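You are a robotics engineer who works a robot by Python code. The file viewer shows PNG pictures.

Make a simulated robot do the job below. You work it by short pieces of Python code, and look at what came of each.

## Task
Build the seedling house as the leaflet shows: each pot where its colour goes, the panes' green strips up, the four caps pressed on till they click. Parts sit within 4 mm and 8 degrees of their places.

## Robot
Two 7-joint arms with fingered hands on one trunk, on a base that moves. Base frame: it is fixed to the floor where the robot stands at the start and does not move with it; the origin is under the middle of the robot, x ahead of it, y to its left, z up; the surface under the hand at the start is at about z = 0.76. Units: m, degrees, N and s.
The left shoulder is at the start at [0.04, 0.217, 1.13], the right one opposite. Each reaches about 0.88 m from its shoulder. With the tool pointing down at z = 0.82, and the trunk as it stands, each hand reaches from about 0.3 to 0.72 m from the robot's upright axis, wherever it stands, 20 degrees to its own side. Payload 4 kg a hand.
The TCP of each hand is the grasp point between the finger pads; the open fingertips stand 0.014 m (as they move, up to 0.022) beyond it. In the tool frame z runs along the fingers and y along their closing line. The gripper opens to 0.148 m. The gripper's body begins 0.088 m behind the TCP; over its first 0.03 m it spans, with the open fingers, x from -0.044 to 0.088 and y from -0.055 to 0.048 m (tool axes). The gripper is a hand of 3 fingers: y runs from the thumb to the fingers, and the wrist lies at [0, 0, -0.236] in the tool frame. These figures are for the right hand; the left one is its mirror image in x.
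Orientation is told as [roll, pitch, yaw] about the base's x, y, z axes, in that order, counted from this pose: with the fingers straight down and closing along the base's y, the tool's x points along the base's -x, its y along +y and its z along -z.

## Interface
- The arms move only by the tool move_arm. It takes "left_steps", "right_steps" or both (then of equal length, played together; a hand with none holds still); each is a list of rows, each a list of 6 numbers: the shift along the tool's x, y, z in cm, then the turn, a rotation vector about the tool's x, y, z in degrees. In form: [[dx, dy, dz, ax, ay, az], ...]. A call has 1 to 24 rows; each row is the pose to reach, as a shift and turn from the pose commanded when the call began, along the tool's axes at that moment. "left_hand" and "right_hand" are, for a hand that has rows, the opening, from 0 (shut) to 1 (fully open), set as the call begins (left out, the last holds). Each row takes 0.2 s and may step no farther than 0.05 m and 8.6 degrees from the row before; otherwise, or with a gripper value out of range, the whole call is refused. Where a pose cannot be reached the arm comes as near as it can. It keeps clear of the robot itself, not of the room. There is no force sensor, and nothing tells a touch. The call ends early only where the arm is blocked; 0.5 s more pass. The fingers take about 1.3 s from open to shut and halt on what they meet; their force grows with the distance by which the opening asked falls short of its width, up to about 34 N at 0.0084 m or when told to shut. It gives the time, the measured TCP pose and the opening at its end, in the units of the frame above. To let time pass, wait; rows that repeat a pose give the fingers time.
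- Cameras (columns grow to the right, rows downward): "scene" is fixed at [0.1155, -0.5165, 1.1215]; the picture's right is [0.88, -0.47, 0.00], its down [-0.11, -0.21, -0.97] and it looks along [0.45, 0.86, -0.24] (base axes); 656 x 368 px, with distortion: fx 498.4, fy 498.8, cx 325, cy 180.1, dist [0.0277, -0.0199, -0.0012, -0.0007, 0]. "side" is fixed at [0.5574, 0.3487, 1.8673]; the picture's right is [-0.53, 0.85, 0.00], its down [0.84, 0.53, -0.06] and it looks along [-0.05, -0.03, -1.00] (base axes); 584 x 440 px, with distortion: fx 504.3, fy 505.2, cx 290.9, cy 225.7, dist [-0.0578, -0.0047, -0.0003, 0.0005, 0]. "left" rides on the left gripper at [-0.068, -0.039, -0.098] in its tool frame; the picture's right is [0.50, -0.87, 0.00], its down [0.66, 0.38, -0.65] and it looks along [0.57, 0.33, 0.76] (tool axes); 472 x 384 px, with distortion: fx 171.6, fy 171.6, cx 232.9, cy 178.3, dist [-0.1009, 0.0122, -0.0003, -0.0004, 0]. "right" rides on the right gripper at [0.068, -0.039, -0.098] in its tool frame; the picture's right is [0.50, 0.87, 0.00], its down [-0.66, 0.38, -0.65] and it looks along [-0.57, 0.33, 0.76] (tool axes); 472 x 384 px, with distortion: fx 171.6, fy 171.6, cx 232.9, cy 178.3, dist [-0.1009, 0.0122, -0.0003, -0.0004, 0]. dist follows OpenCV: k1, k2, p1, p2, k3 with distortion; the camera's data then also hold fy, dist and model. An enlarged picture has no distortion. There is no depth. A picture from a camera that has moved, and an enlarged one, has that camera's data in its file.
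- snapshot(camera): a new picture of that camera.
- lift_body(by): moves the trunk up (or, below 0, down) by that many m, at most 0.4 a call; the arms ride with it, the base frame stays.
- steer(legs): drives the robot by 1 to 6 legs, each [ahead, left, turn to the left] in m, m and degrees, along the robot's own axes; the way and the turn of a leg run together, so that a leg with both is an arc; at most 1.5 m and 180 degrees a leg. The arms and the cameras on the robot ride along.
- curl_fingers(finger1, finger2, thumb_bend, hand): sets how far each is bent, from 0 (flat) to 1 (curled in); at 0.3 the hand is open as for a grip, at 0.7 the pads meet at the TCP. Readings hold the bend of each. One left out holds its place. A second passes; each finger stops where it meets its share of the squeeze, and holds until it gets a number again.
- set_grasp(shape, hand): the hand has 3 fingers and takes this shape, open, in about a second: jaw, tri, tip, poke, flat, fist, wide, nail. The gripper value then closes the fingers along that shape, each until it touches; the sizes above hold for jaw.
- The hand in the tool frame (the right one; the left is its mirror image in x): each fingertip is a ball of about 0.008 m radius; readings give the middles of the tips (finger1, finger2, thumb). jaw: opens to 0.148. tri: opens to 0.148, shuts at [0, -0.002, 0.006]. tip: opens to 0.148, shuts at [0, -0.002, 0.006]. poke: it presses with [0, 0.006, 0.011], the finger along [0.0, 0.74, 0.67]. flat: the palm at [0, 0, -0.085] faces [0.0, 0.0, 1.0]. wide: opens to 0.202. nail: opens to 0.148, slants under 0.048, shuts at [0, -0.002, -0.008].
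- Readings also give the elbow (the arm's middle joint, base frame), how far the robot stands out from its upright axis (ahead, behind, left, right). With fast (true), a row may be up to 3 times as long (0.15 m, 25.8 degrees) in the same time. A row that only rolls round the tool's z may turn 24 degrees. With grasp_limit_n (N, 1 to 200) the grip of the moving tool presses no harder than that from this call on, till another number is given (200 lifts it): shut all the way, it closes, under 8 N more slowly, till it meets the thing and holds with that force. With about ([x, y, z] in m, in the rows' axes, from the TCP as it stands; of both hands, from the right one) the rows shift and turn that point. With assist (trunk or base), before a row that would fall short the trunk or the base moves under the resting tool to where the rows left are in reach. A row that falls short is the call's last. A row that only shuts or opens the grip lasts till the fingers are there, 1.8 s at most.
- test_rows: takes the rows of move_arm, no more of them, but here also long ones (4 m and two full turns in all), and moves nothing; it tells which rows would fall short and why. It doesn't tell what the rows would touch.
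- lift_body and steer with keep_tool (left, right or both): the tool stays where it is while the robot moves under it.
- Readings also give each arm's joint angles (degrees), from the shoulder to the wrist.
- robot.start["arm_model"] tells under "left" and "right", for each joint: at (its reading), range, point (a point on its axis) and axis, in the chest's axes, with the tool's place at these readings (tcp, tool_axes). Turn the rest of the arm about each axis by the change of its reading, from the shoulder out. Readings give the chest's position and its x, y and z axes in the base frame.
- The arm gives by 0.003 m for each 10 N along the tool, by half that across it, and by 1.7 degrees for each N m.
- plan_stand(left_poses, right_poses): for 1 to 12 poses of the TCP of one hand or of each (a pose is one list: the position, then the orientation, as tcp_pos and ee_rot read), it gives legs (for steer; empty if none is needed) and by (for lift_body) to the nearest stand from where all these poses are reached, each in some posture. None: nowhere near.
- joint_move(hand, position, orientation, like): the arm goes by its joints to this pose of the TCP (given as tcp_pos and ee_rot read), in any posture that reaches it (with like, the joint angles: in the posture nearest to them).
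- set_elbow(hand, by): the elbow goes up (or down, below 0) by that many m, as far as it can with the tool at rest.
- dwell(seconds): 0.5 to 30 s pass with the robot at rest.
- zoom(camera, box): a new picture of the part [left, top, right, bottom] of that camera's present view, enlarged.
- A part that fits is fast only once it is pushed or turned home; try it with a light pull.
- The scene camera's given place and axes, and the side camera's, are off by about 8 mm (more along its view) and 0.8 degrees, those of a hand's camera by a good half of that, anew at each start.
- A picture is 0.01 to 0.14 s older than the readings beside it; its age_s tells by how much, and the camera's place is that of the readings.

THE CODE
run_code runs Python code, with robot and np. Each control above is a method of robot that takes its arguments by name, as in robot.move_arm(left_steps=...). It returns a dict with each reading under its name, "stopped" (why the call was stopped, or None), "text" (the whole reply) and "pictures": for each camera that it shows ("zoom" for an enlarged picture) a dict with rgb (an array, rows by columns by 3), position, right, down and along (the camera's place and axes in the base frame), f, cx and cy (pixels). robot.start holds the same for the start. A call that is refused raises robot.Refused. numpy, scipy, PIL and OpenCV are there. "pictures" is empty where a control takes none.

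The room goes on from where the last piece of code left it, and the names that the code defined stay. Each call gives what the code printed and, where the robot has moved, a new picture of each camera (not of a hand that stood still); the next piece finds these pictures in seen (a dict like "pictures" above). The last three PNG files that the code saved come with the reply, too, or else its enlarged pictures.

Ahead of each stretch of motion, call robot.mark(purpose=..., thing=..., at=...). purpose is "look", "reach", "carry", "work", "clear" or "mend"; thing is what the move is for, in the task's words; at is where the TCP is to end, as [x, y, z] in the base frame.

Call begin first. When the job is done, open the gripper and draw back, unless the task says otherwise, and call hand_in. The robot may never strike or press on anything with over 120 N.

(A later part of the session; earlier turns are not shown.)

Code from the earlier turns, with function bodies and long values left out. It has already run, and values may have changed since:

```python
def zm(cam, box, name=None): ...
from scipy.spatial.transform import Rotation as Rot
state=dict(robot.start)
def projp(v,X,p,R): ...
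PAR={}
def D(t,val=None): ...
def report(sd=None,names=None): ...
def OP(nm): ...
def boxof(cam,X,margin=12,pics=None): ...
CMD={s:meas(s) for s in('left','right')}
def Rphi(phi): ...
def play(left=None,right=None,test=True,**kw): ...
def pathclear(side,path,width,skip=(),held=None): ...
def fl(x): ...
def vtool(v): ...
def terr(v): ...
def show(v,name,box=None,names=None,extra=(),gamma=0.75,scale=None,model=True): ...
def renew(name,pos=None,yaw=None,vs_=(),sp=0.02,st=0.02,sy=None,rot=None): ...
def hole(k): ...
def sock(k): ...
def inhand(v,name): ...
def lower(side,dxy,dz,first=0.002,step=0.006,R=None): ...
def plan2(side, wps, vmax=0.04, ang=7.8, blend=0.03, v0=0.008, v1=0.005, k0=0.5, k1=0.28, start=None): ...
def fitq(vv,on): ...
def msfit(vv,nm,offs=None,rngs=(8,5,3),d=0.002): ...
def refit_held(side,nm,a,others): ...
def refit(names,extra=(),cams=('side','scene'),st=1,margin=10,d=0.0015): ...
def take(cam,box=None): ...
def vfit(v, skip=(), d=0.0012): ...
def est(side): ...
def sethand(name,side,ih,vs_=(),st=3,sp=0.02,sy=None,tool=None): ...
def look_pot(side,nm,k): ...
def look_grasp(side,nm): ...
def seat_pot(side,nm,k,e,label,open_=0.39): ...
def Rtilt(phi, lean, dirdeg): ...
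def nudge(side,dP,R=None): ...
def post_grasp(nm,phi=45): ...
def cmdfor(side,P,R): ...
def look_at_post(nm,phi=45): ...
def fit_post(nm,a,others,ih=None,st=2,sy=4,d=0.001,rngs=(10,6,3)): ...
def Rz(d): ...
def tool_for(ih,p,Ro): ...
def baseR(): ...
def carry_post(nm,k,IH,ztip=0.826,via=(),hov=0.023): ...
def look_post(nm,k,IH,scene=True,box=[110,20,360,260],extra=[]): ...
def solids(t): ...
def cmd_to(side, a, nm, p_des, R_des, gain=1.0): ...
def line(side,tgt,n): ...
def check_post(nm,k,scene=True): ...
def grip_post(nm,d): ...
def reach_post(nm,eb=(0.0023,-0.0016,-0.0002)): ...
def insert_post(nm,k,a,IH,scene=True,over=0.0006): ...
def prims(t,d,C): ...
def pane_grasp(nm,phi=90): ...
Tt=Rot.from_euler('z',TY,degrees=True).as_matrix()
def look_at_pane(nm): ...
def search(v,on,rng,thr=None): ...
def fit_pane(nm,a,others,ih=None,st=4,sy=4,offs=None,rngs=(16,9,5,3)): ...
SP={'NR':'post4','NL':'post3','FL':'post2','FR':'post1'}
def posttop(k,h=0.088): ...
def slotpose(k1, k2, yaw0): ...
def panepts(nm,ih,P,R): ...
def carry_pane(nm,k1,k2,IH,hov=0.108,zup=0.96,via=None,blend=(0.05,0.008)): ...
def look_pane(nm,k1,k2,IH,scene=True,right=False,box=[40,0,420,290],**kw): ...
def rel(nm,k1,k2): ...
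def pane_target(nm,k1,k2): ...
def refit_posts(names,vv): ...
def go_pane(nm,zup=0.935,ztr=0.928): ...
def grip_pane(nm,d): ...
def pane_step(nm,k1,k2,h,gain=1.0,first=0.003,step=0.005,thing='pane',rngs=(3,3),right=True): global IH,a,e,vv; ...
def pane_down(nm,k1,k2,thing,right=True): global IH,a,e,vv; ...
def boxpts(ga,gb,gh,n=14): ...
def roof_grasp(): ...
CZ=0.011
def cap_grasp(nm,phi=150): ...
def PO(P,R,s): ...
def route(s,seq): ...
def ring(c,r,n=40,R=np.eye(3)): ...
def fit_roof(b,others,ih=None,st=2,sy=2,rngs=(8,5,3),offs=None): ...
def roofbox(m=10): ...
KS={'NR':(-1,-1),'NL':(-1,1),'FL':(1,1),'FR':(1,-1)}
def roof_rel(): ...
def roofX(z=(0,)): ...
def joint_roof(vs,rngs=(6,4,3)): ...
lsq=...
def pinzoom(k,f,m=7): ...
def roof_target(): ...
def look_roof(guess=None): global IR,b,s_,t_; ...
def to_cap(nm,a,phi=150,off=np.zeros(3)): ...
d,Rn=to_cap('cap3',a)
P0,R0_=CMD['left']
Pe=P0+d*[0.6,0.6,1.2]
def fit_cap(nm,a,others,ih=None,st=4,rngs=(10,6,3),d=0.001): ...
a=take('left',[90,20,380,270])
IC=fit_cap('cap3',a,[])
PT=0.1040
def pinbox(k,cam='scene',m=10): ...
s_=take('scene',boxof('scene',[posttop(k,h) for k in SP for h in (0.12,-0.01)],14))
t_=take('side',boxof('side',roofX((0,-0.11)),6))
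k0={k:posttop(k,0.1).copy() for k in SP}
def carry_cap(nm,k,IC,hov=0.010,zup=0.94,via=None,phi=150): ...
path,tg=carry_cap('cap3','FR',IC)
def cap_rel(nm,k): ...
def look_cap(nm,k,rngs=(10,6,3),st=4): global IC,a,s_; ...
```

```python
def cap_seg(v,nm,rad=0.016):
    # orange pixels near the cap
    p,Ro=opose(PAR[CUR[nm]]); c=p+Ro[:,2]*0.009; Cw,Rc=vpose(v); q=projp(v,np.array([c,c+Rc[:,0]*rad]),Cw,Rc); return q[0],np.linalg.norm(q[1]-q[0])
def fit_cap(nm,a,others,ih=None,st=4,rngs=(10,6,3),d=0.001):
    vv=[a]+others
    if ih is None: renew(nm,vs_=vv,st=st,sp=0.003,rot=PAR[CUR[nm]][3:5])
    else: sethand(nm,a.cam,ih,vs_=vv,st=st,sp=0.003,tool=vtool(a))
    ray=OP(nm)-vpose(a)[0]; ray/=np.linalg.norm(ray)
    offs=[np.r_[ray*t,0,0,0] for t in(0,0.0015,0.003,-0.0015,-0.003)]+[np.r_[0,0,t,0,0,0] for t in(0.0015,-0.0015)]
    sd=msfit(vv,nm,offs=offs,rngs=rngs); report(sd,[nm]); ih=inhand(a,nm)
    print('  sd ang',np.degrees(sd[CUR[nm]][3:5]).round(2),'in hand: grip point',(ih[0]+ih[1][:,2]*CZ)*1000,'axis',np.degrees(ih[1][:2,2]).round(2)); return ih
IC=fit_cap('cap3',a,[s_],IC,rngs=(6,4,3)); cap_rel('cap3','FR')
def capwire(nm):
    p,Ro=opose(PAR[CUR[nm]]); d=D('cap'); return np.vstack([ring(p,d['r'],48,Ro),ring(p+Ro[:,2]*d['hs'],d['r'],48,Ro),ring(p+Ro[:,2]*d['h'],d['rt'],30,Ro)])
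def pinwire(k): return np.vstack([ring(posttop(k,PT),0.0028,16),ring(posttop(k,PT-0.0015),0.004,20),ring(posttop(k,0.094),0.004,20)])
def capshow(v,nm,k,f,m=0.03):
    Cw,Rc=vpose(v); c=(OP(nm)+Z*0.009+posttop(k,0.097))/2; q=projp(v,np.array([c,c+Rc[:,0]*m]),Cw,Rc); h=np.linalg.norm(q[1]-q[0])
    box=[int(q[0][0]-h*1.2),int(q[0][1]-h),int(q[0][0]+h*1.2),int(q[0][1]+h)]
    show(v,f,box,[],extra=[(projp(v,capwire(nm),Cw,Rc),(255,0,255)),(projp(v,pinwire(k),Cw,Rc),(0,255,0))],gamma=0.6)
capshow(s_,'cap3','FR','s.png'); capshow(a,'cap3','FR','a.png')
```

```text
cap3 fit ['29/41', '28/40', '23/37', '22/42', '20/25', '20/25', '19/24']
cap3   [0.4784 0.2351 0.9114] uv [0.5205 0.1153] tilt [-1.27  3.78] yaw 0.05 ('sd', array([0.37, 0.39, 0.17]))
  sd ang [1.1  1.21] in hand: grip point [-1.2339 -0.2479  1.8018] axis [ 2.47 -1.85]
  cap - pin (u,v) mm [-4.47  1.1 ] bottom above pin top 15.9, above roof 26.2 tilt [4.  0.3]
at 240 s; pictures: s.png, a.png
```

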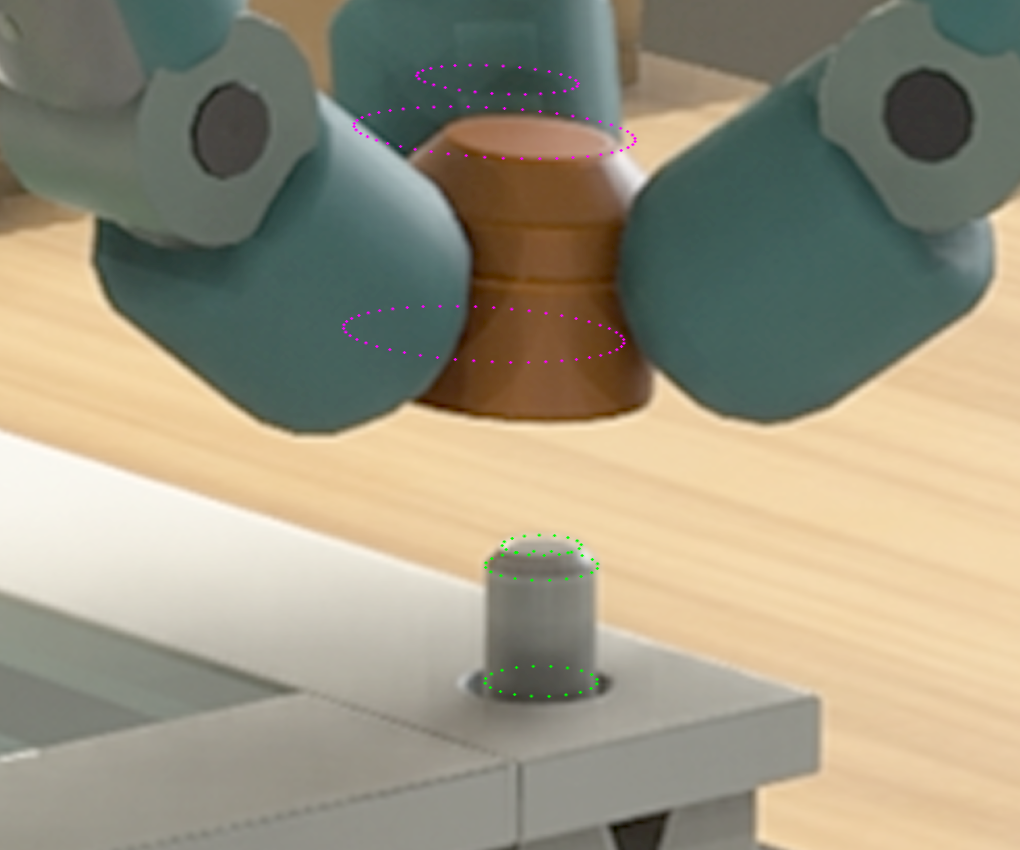

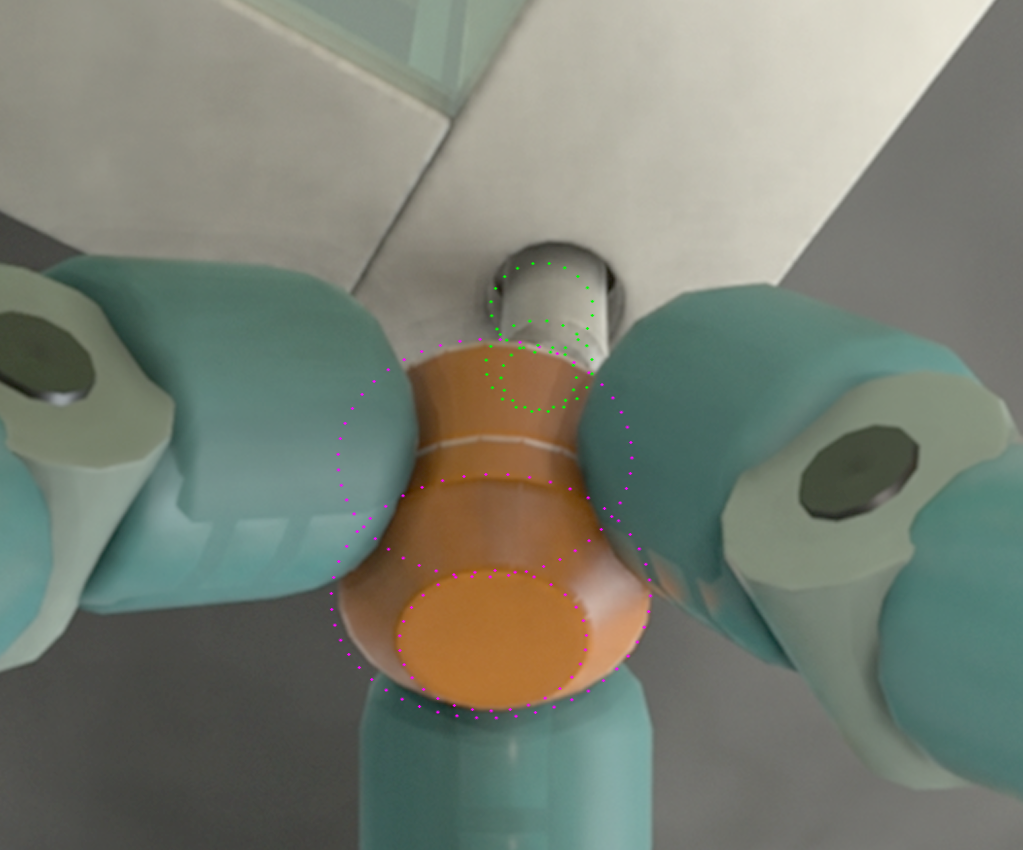

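```python
from scipy.ndimage import map_coordinates, gaussian_filter
def vimg(v):
    if not hasattr(v,'sm'): v.sm=np.stack([gaussian_filter(v.img[...,c].astype(float),0.8) for c in range(3)],-1)
    return v.sm
def samp(v,Q): I=vimg(v); return np.stack([map_coordinates(I[...,c],[Q[...,1],Q[...,0]],order=1,mode='nearest') for c in range(3)],-1)
isor=lambda c:(c[...,0]>1.42*c[...,1])&(c[...,0]>2.3*c[...,2])
isteal=lambda c:(c[...,1]>1.12*c[...,0])&(c[...,2]>1.08*c[...,0])
def capR(x): return Rot.from_rotvec([x[3],x[4],0]).as_matrix()
def cap_local(C):
    d=D('cap'); r,hs,rt,h=d['r'],d['hs'],d['rt'],d['h']; t=np.linspace(0,2*np.pi,72,endpoint=False); e=np.c_[np.cos(t),np.sin(t),0*t]; tg=np.c_[-np.sin(t),np.cos(t),0*t]
    nc=e*(h-hs)+Z*(r-rt); P=[];T=[];K=[]
    p=e*rt+Z*h; P.append(p[::2]);T.append(tg[::2]);K+= [1]*36
    p=e*r+Z*hs; m=((C-p)*nc).sum(1)>0; far=((C-p)*e).sum(1)<0; P.append(p[m]);T.append(tg[m]);K+=list(np.where(far[m],1,0))
    p=e*r; m=((C-p)*e).sum(1)>0; P.append(p[m]);T.append(tg[m]);K+=[0]*m.sum()
    a0=np.arctan2(C[1],C[0]); da=np.arccos(r/np.hypot(*C[:2]))
    for s in(-1,1):
        zz=np.linspace(0.0005,hs-0.0005,12); P.append(np.c_[r*np.cos(a0+s*da)+0*zz,r*np.sin(a0+s*da)+0*zz,zz]); T.append(np.tile(Z,(12,1))); K+=[0]*12
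    return np.vstack(P),np.vstack(T),np.array(K)
def edge_obs(v,P,T,rng_mm,valid):
    Cw,Rc=vpose(v); q=projp(v,P,Cw,Rc); tq=projp(v,P+T*1e-4,Cw,Rc)-q; tq/=np.linalg.norm(tq,axis=1,keepdims=True); n=np.c_[-tq[:,1],tq[:,0]]
    c=P.mean(0); qq=projp(v,np.array([c,c+Rc[:,0]*0.001]),Cw,Rc); ppm=np.linalg.norm(qq[1]-qq[0]); rg=max(rng_mm*ppm,1.5)
    s=np.arange(-rg-1,rg+1.01,0.25); pr=samp(v,q[:,None]+n[:,None]*s[None,:,None]); lp=np.log(pr+12); g=np.linalg.norm(lp[:,8:]-lp[:,:-8],axis=2); ss=s[4:-4]
    i=np.argmax(g*np.exp(-0.5*(ss/(rg*1.0))**2),1); ok=(i>0)&(i<len(ss)-1); gm=g[np.arange(len(q)),i]; tgt=q+n*ss[i][:,None]
    ok&=(gm>0.05)&valid(samp(v,tgt+n*2.2),samp(v,tgt-n*2.2)); return tgt,n,ok,ppm
def fit_cap2(vv,x0,st=3.0,sp=0.004,rngs=(2.5,1.5,0.9,0.6,0.5)):
    x=x0.copy()
    for rg in rngs:
        O=[]
        for v in vv:
            Cw,Rc=vpose(v); R=capR(x); L,T,K=cap_local(R.T@(Cw-x[:3]))
            tgt,n,ok,ppm=edge_obs(v,L@R.T+x[:3],T@R.T,rg,lambda A,B:(isor(A)|isor(B))&((K==1)|~(isteal(A)|isteal(B))))
            O.append((v,L[ok],tgt[ok],n[ok],ppm,Cw,Rc))
        def f(x): R=capR(x); return np.concatenate([((projp(v,L@R.T+x[:3],Cw,Rc)-t)*n).sum(1)/ppm/0.15 for v,L,t,n,ppm,Cw,Rc in O if len(L)]+[(x[:3]-x0[:3])/sp,(x[3:]-x0[3:])/np.radians(st)])
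        s=lsq(f,x,loss='cauchy',f_scale=max(1.0,rg*2),x_scale=[1e-3]*3+[0.02]*2); x=s.x
    r=f(x)[:-5]; return x,np.exp(-0.5*(r/1.3)**2).sum(),[len(o[1]) for o in O]
def fit_cap(nm,a,others,ih=None,st=3,**kw):
    P,R=vtool(a); ih=ih or NOMC; zz=R@ih[1][:,2]; x0=np.r_[P+R@ih[0],-zz[1],zz[0]]; ray=x0[:3]-vpose(a)[0]; ray/=np.linalg.norm(ray)
    res_=[fit_cap2([a]+others,x0+np.r_[o,0,0],st=st) for o in [ray*t for t in(0,0.002,-0.002)]+[Z*0.002,-Z*0.002]]; res_.sort(key=lambda r:-r[1]); x=res_[0][0]
    renew(nm,x[:3],0.0,vs_=[a]+others,st=st,sp=0.003,rot=x[3:5]); ih=inhand(a,nm)
    print(nm,'fit',['%.0f'%r[1] for r in res_],res_[0][2],'uvz',(Tt.T@x[:3]).round(4),'in hand: grip point',(ih[0]+ih[1][:,2]*CZ)*1000,'axis',np.degrees(ih[1][:2,2]).round(2)); return ih
NOMC=(np.array([0,0,0.006+CZ]),np.diag([-1,1,-1.]))
PIN={k:posttop(k,PT).copy() for k in KS}
def fit_pin(k,vv,zs=(0.0945,0.1015)):
    x0=PIN[k].copy(); x=x0.copy()
    for rg in(1.5,1.0,0.6):
        O=[]
        for v in vv:
            Cw,Rc=vpose(v); C=Cw-x; a0=np.arctan2(C[1],C[0]); zz=np.linspace(zs[0],zs[1],12)-PT
            L=np.vstack([np.c_[0.00403*np.cos(a0+s*np.pi/2)+0*zz,0.00403*np.sin(a0+s*np.pi/2)+0*zz,zz] for s in(-1,1)])
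            tgt,n,ok,ppm=edge_obs(v,L+x,np.tile(Z,(24,1)),rg,lambda A,B:~(isteal(A)|isteal(B)|(isor(A)&isor(B)))); O.append((v,L[ok],tgt[ok],n[ok],ppm,Cw,Rc))
        f=lambda d:np.concatenate([((projp(v,L+x0+np.r_[d,0],Cw,Rc)-t)*n).sum(1)/ppm/0.15 for v,L,t,n,ppm,Cw,Rc in O if len(L)]+[d/0.0007])
        s=lsq(f,(x-x0)[:2],loss='cauchy',x_scale=1e-3); x=x0+np.r_[s.x,0]
    PIN[k]=x; print('pin',k,'moved',(Tt.T@(x-x0))[:2]*1000,[len(o[1]) for o in O],'vs socket',(Tt.T@(x-sock(k)))[:2]*1000)
def pinwire(k): return np.vstack([ring(PIN[k],0.0028,16),ring(PIN[k]-Z*0.0015,0.004,20),ring(PIN[k]-Z*0.0103,0.004,20)])
def cap_rel(nm,k):
    p,Ro=opose(PAR[CUR[nm]]); q=PIN[k]
    print('  cap - pin (u,v) mm',(Tt.T@(p-q))[:2].round(5)*1000,'bottom above pin top %.1f, above roof %.1f'%((p[2]-q[2])*1000,(p[2]-ZR)*1000),'tilt',np.degrees(Tt.T@Ro[:,2])[:2].round(1))
ZR=OP('roof')[2]
IC=fit_cap('cap3',a,[s_]); fit_pin('FR',[a,s_]); cap_rel('cap3','FR')
capshow(s_,'cap3','FR','s.png'); capshow(a,'cap3','FR','a.png')
```

```text
cap3 fit ['104', '104', '103', '103', '73'] [83, 59] uvz [0.5226 0.1136 0.9077] in hand: grip point [1.285  0.8235 5.4142] axis [1.   1.76]
pin FR moved [0.7034 0.9457] [20, 24] vs socket [0.3475 0.7016]
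  cap - pin (u,v) mm [-2.99 -1.57] bottom above pin top 12.2, above roof 22.7 tilt [ 0.9 -2.1]
at 240 s; pictures: s.png, a.png
```

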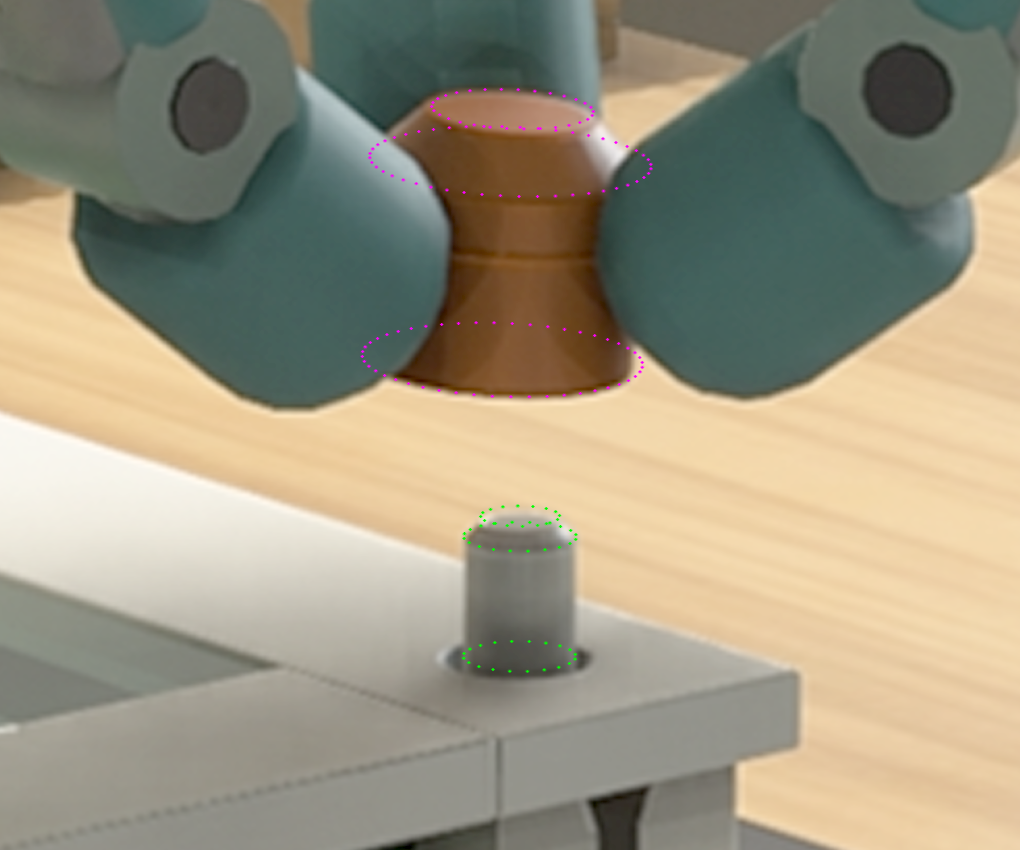

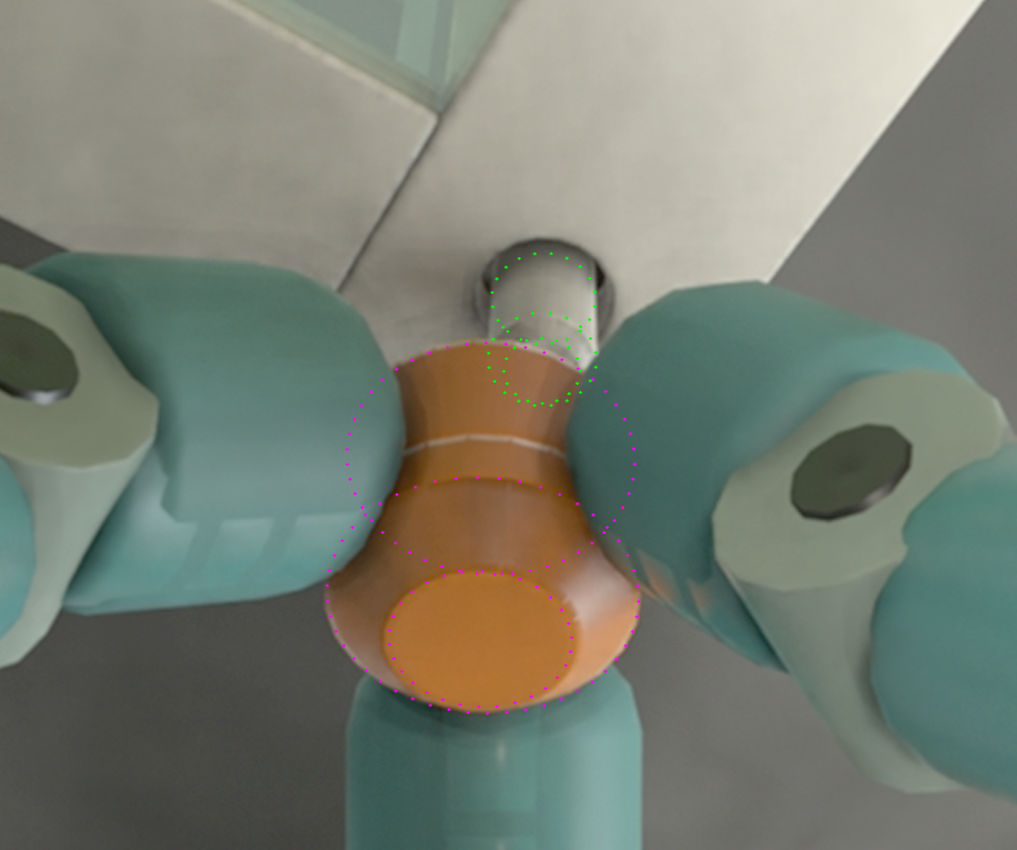

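```python
def look_cap(nm,k,pin=True,box=[60,0,400,270]):
    global IC,a,s_
    sethand(nm,'left',IC); a=take('left',box); s_=take('scene',pinbox(k))
    vfit(a,[nm]); terr(a); IC=fit_cap(nm,a,[s_],IC)
    if pin: fit_pin(k,[a,s_])
    cap_rel(nm,k); capshow(s_,nm,k,'s.png'); capshow(a,nm,k,'a.png')
def cap_cmd(nm,k,h,gain=0.85,tg=0.7):
    # command that puts the cap's bottom h above the pin's top
    p,Ro=opose(PAR[CUR[nm]]); rv=np.cross(Ro[:,2],Z)*tg; Rd=Rot.from_rotvec(rv).as_matrix()@Ro
    des=PIN[k]+Z*h; des[:2]=p[:2]+gain*(des-p)[:2]
    return cmd_to('left',a,nm,des,Rd)
Pt,Rt=cap_cmd('cap3','FR',0.003); P0,R0_=CMD['left']; print(Tt.T@(Pt-P0)*1000,Rot.from_matrix(Rt@R0_.T).as_rotvec(degrees=True))
path=lower('left',Pt-P0,P0[2]-Pt[2],first=0.003,step=0.0035,R=Rt)
robot.mark(purpose='carry',thing='first cap',at=fl(Pt-Z*0.013))
play(left=path); look_cap('cap3','FR')
```

```text
[ 2.3641  1.7445 -9.2672] [-1.249  -0.9519  0.    ]
left rows 3 t 240.7 at [0.4846 0.2367 0.9136] err mm [0.4 0.1 2.1] deg [-0.35  0.34  0.12] width 0.0189 q [108.9, -3.5, -116.8, 78.6, 139.1, -80.2, -24.7]
view fit ['43/60', '37/61', '36/61', '34/62', '31/60'] sd [0.18 0.13 0.2 ]
tool - cmd: mm [ 0.3  -0.78  1.48] deg [-0.27  0.17  0.16]
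cap3 fit ['94', '92', '91', '72', '71'] [73, 59] uvz [0.5269 0.1143 0.8982] in hand: grip point [0.4296 0.3087 3.794 ] axis [-0.17  2.33]
pin FR moved [-1.3723 -1.7563] [8, 23] vs socket [-1.0248 -1.0548]
  cap - pin (u,v) mm [2.64 0.87] bottom above pin top 2.7, above roof 13.1 tilt [-0.9 -0.8]
at 241 s; pictures: scene, left, side, s.png, a.png
```

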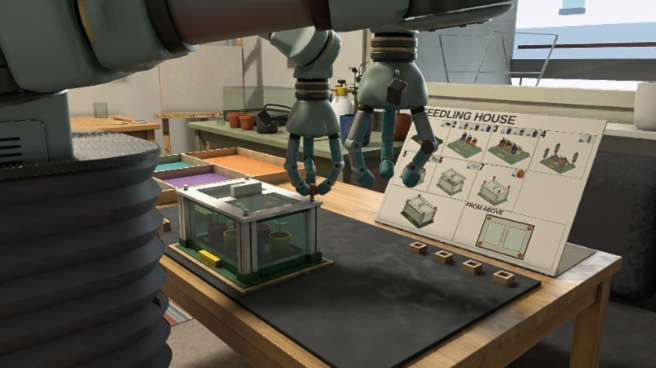

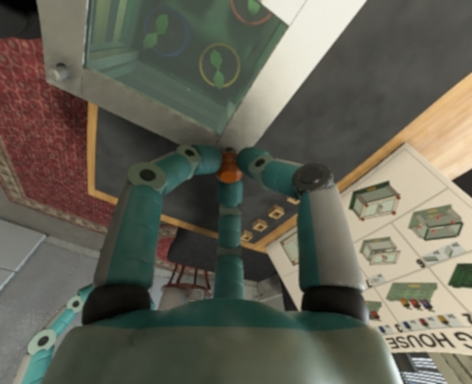

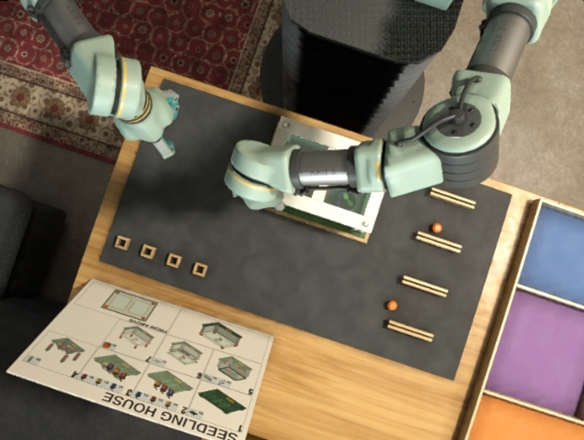

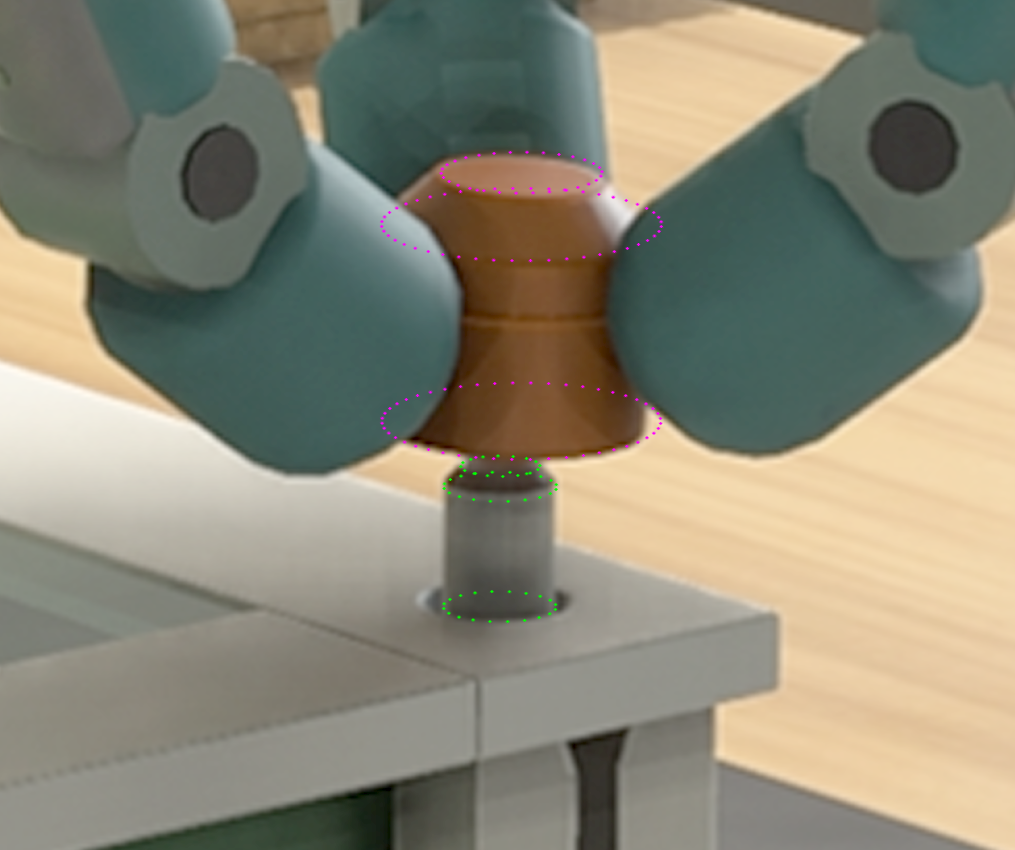

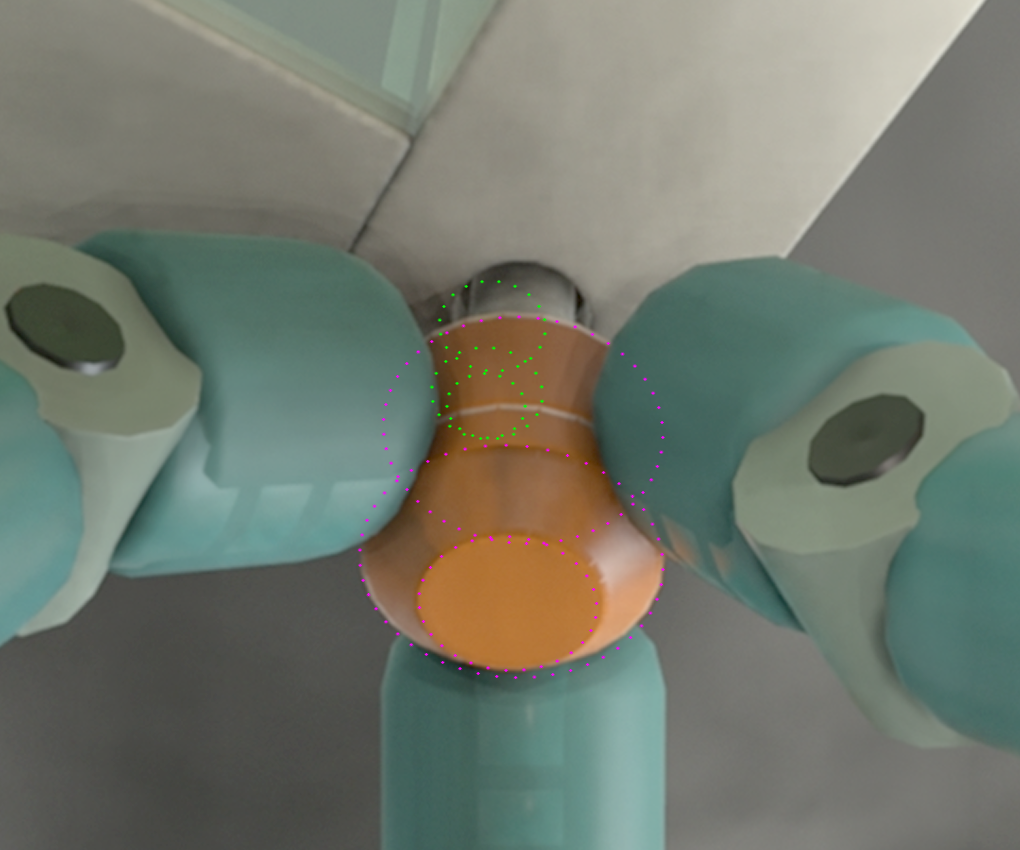

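```python
PIN['FR']=sock('FR')+Tt@np.array([0.00035,0.0007,0]); PIN['FR'][2]=posttop('FR',PT)[2]
P0,R0_=CMD['left']; dl=Tt@np.array([-0.0009,0.0013,0])*0.9
path=[(P0+dl-Z*0.0005,R0_)]+lower('left',dl,0.0125,first=0.0025,step=0.0026)
robot.mark(purpose='carry',thing='first cap',at=fl(path[-1][0]))
play(left=path); print(state['left_fingertips']); look_cap('cap3','FR',pin=False)
```

```text
left rows 6 t 242.5 at [0.4832 0.2393 0.9013] err mm [0.  1.7 2.3] deg [-0.29  0.35  0.03] width 0.019 q [107.5, -3.3, -117.2, 79.2, 137.2, -79.0, -24.5]
[[-0.0132, 0.0078, 0.005], [0.0129, 0.0075, 0.005], [-0.0006, -0.0141, 0.0053]]
view fit ['32/44', '29/44', '24/42', '23/42', '21/41'] sd [0.19 0.14 0.45]
tool - cmd: mm [-0.41 -0.05  1.91] deg [-0.23  0.18  0.11]
cap3 fit ['100', '99', '99', '97', '97'] [66, 64] uvz [0.5259 0.116  0.8858] in hand: grip point [0.6959 0.2371 4.092 ] axis [-0.91  1.33]
  cap - pin (u,v) mm [0.23 0.85] bottom above pin top -9.7, above roof 0.8 tilt [-1.1  0.4]
at 243 s; pictures: scene, left, side, s.png, a.png
```

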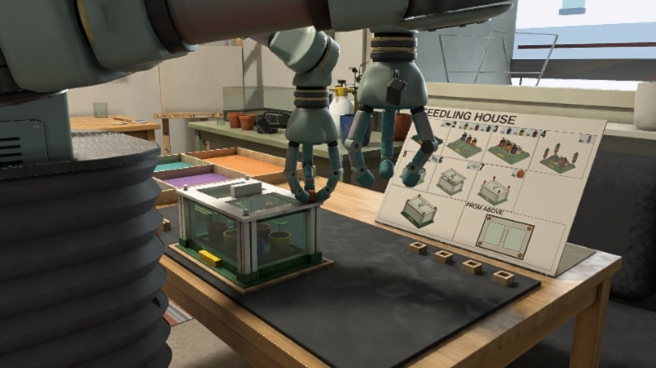

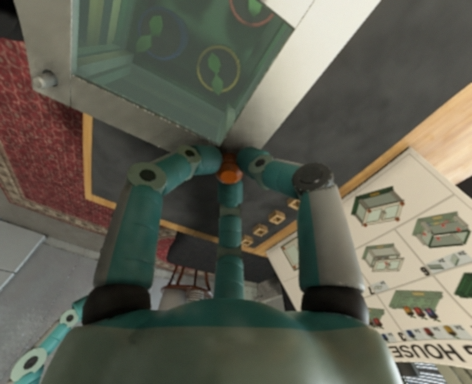

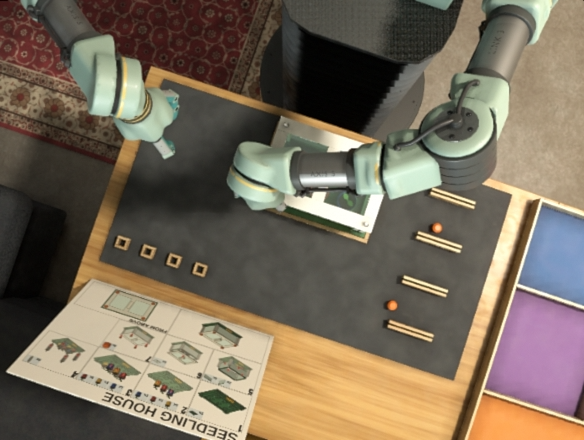

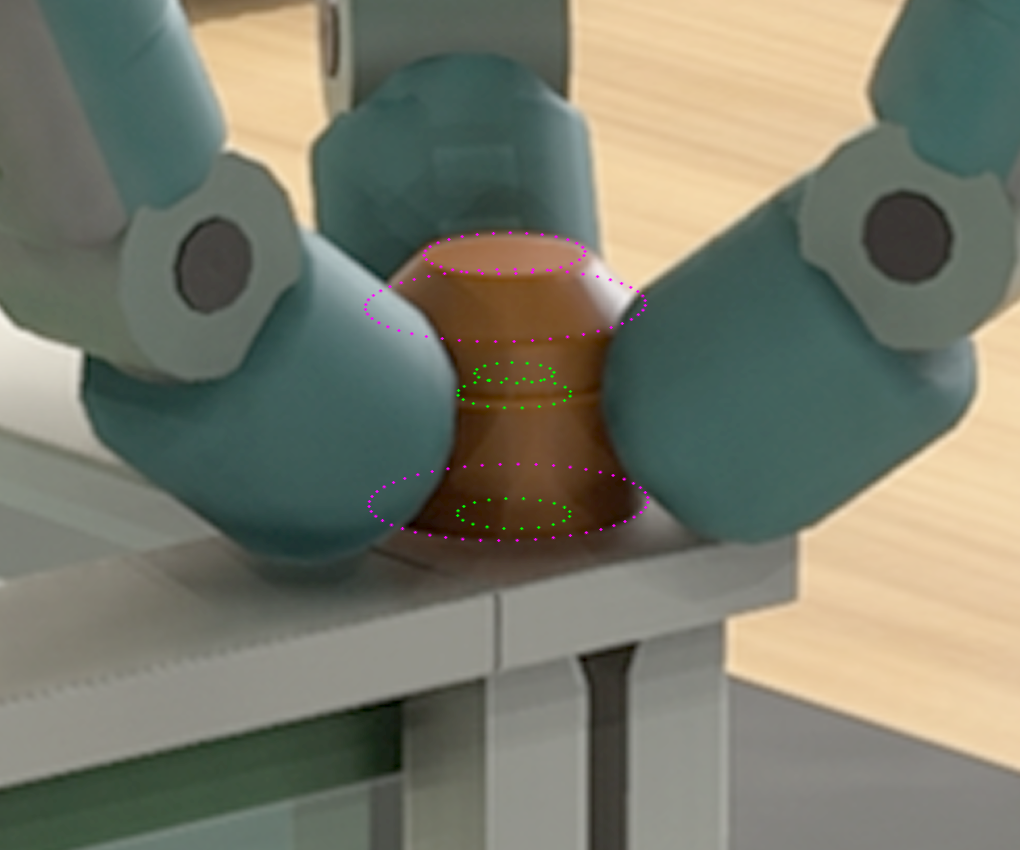

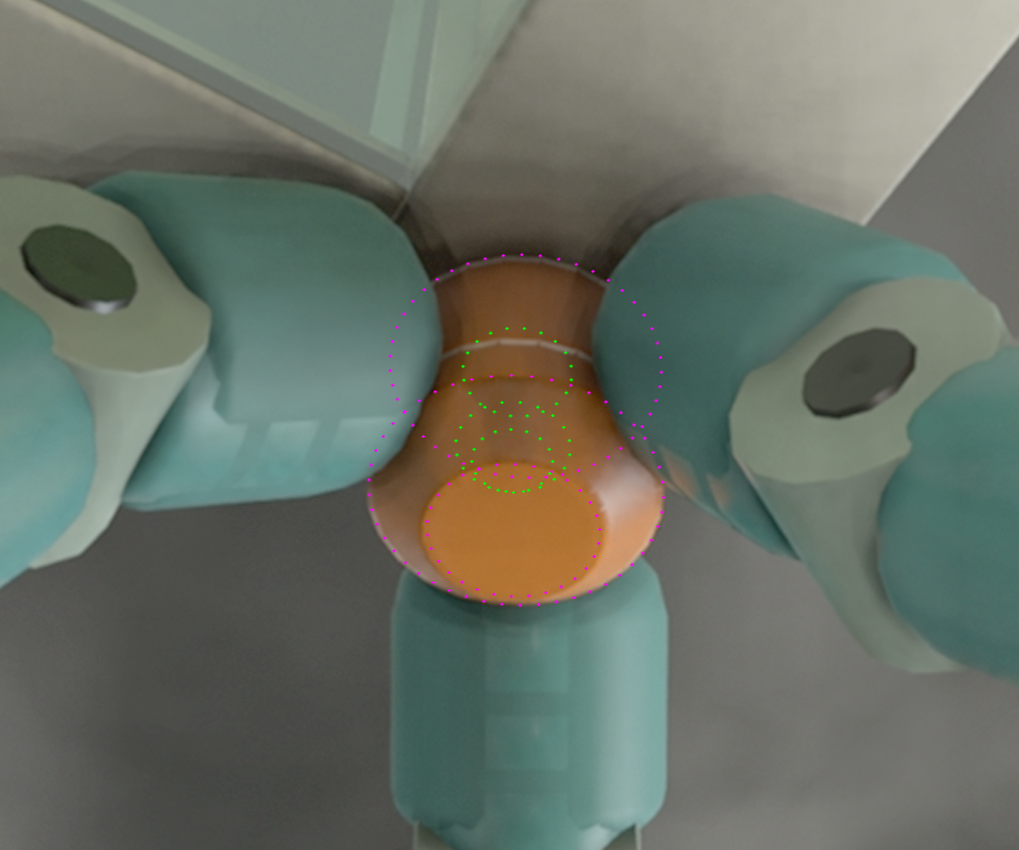

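```python
P0,R0_=CMD['left']; dl=Tt@np.array([0,-0.0005,0])
robot.mark(purpose='work',thing='first cap: press on till it clicks',at=fl(P0))
play(left=[(P0,R0_),(P0+dl+Z*0.003,R0_),(P0+dl+Z*0.0052,R0_)],left_hand=0.17)
look_cap('cap3','FR',pin=False)
```

```text
left rows 3 t 244.4 at [0.483  0.2372 0.906 ] err mm [-0.3  0.1  1.8] deg [-0.35  0.38  0.1 ] width 0.0234 q [108.0, -3.3, -117.0, 79.2, 137.8, -79.5, -24.3]
view fit ['39/48', '35/45', '34/45', '27/45', '27/43'] sd [0.19 0.12 0.2 ]
tool - cmd: mm [-1.22  0.17  1.72] deg [-0.23  0.29  0.1 ]
cap3 fit ['96', '96', '95', '71', '51'] [85, 49] uvz [0.5251 0.1159 0.8881] in hand: grip point [ 0.224  -0.2581  6.7907] axis [-3.4  -1.04]
  cap - pin (u,v) mm [-0.52  0.75] bottom above pin top -7.3, above roof 3.1 tilt [-2.   3.7]
at 244 s; pictures: scene, left, side, s.png, a.png
```

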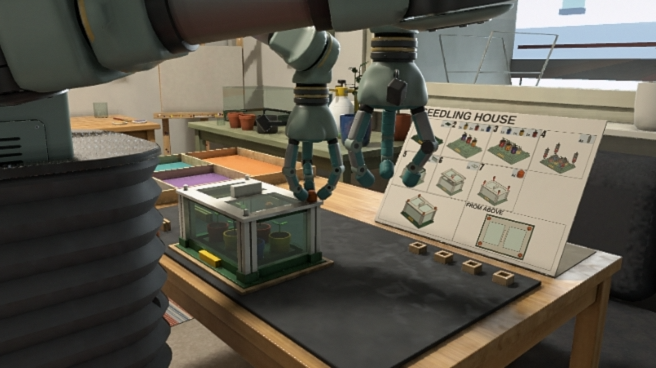

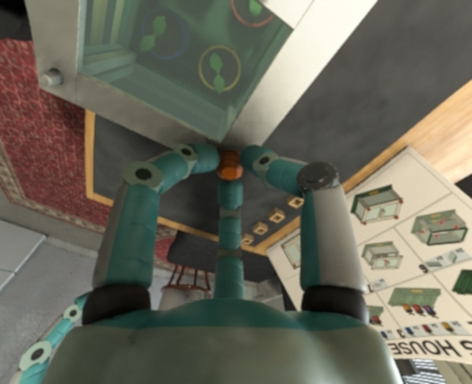

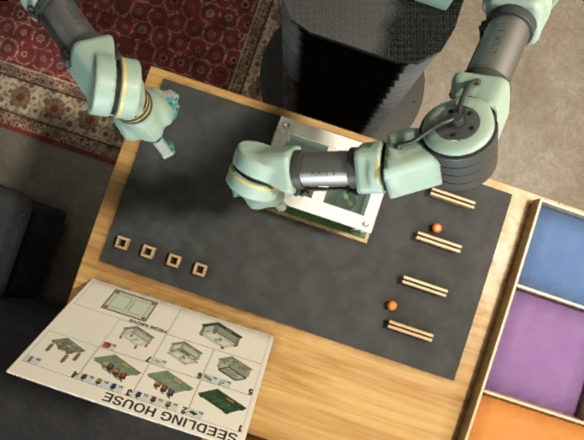

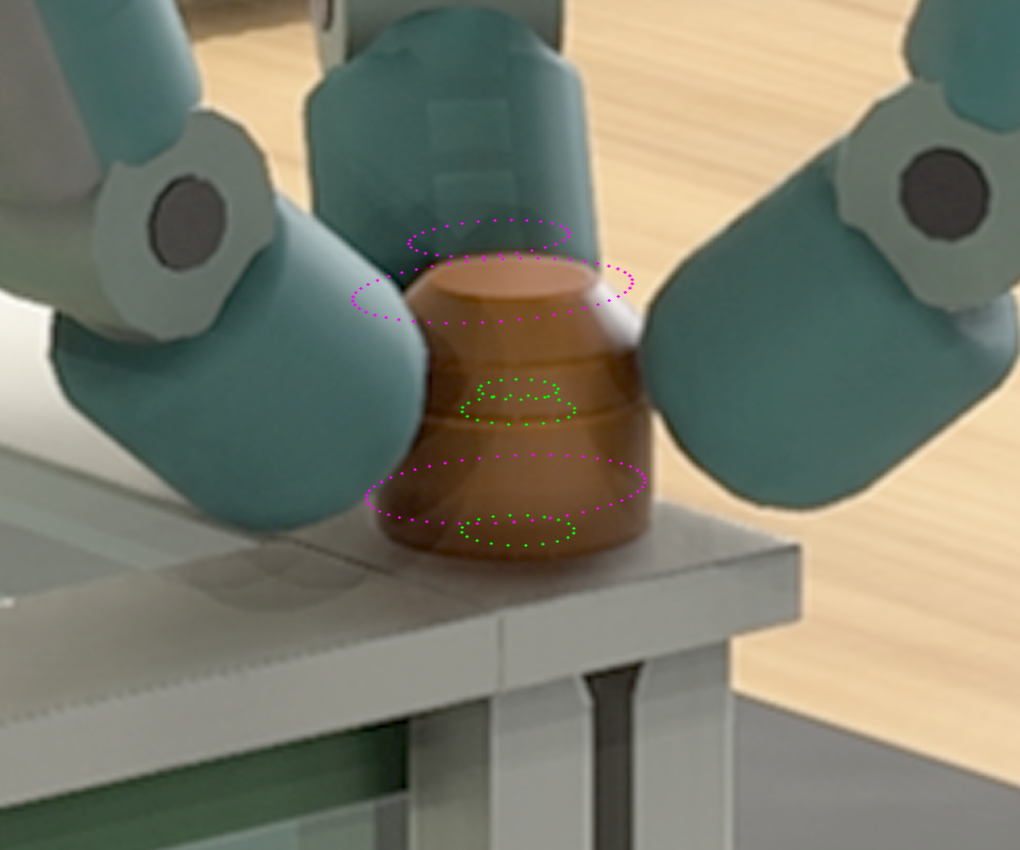

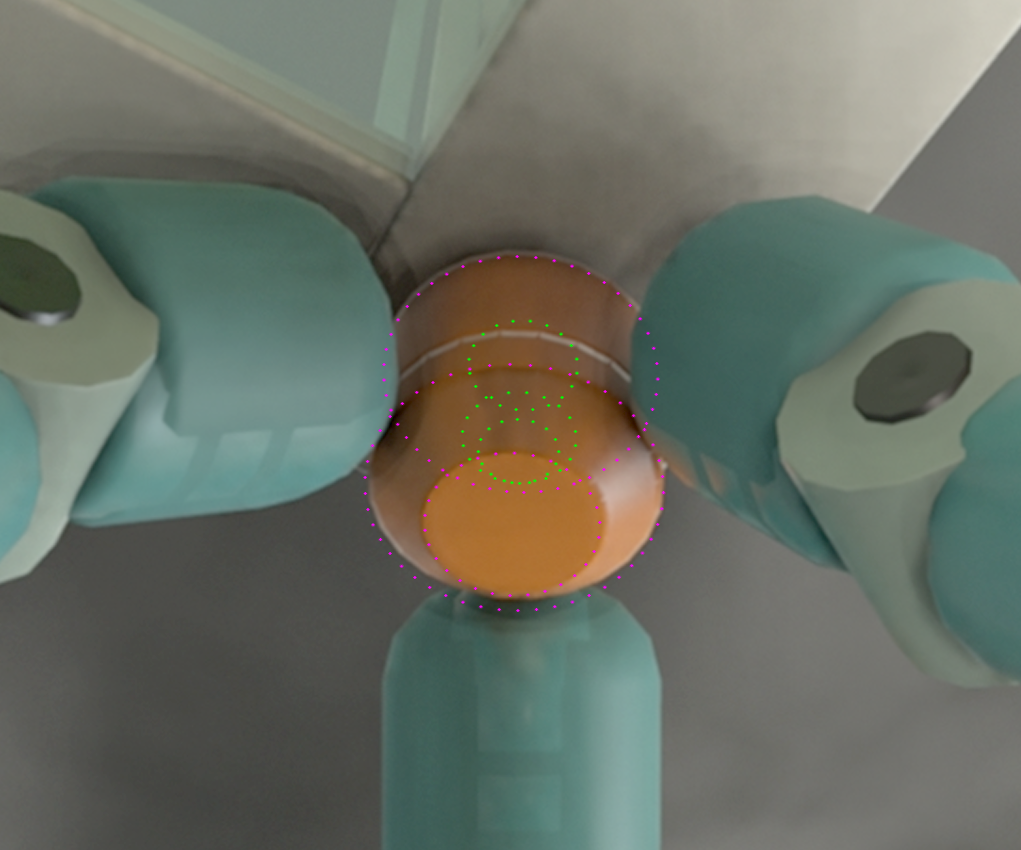

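```python
def fit_on(nm,k,vv,h0=(0.0,0.0008,0.002,0.004)):
    res_=[fit_cap2(vv,np.r_[PIN[k][:2],ZR+h,0,0],st=2.0,sp=0.002,rngs=(1.2,0.8,0.6,0.5)) for h in h0]; res_.sort(key=lambda r:-r[1]); x=res_[0][0]
    renew(nm,x[:3],0.0,vs_=vv,st=2,sp=0.003,rot=x[3:5]); print(nm,'fit',['%.0f (%.1f)'%(r[1],(r[0][2]-ZR)*1000) for r in res_],res_[0][2]); cap_rel(nm,k)
def look_on(nm,k,hand=True,**kw):
    global IC,a,s_
    s_=take('scene',pinbox(k)); vv=[s_]
    if hand: a=take('left',[60,0,400,270]); vfit(a,[nm]); terr(a); vv=[a,s_]
    fit_on(nm,k,vv,**kw); capshow(s_,nm,k,'s.png')
    if hand: IC=inhand(a,nm); print('  in hand: bottom',IC[0]*1000); capshow(a,nm,k,'a.png')
fit_on('cap3','FR',[a,s_]); IC=inhand(a,'cap3'); print(IC[0]*1000); fit_on('cap3','FR',[s_]); capshow(s_,'cap3','FR','s.png'); S0=s_
```

```text
cap3 fit ['127 (0.6)', '126 (0.6)', '124 (0.6)', '87 (2.7)'] [96, 76]
  cap - pin (u,v) mm [ 0.06 -0.17] bottom above pin top -9.8, above roof 0.6 tilt [-1.1  1.6]
[ 1.8293  0.3976 20.2754]
cap3 fit ['67 (-0.8)', '66 (-0.6)', '63 (0.7)', '39 (2.1)'] [82]
  cap - pin (u,v) mm [3.72 4.86] bottom above pin top -11.3, above roof -0.8 tilt [-2.1 -1.1]
at 244 s; pictures: s.png
```

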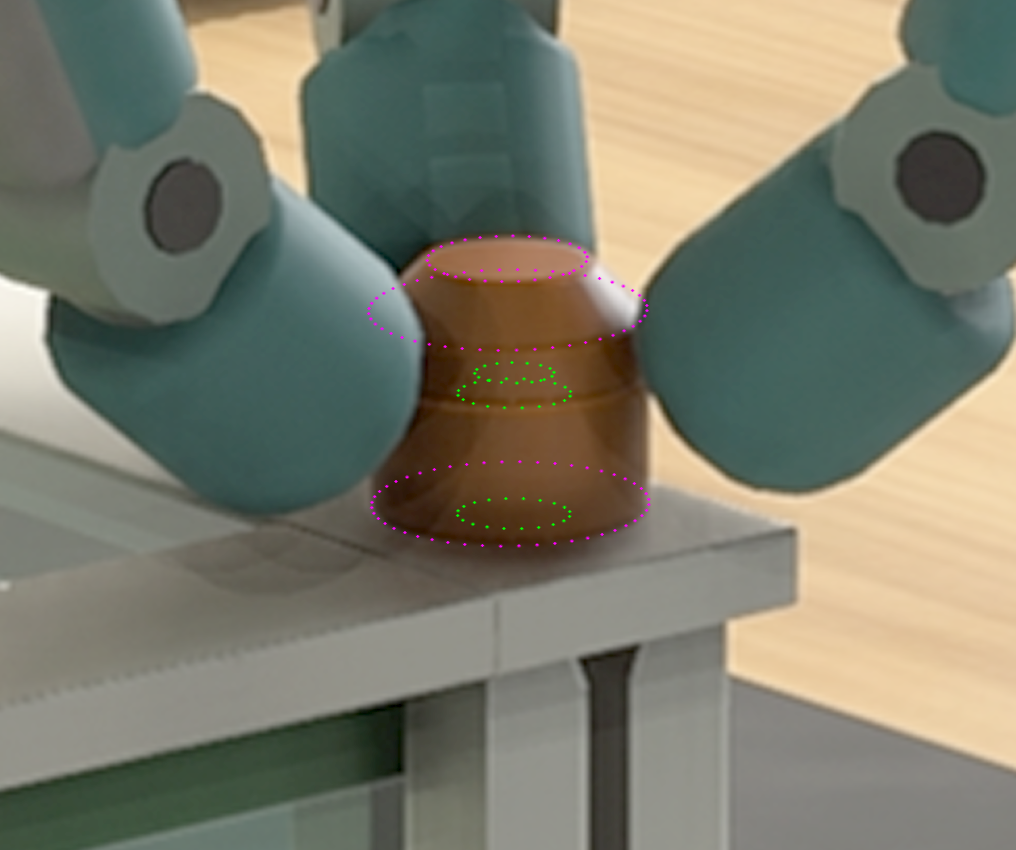

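```python
fit_on('cap3','FR',[a,s_])
P0,R0_=CMD['left']; dl=R0_@np.array([0.001,0.0,0]); dl[2]=0; P1=P0+dl+Z*0.0005; PREST=P1.copy()
robot.mark(purpose='work',thing='first cap: press on till it clicks',at=fl(P1))
play(left=[(P1,R0_)]*2+[(P1-Z*h,R0_) for h in(0.002,0.004,0.006,0.0075)],left_hand=0.085); print(state['left_fingertips'])
look_on('cap3','FR',h0=(-0.0008,0,0.0008))
```

```text
cap3 fit ['127 (0.6)', '126 (0.6)', '124 (0.6)', '87 (2.7)'] [96, 76]
  cap - pin (u,v) mm [ 0.06 -0.17] bottom above pin top -9.8, above roof 0.6 tilt [-1.1  1.6]
left rows 6 t 246.2 at [0.4837 0.2378 0.9026] err mm [-0.5  1.   5.4] deg [-0.44  0.18  0.14] width 0.0191 q [107.5, -3.4, -116.9, 78.7, 137.3, -79.4, -24.5]
[[-0.0129, 0.0067, 0.0043], [0.0127, 0.0064, 0.0042], [0.0001, -0.0129, 0.0044]]
view fit ['37/44', '37/44', '37/44', '37/44', '27/45'] sd [0.19 0.13 0.23]
tool - cmd: mm [-1.6   0.96  6.28] deg [-0.34  0.06  0.19]
cap3 fit ['104 (0.5)', '103 (0.5)', '100 (0.6)'] [66, 70]
  cap - pin (u,v) mm [0.51 0.07] bottom above pin top -10.0, above roof 0.5 tilt [1.2 0.6]
  in hand: bottom [ 1.6124  0.645  17.9928]
at 246 s; pictures: scene, left, side, s.png, a.png
```

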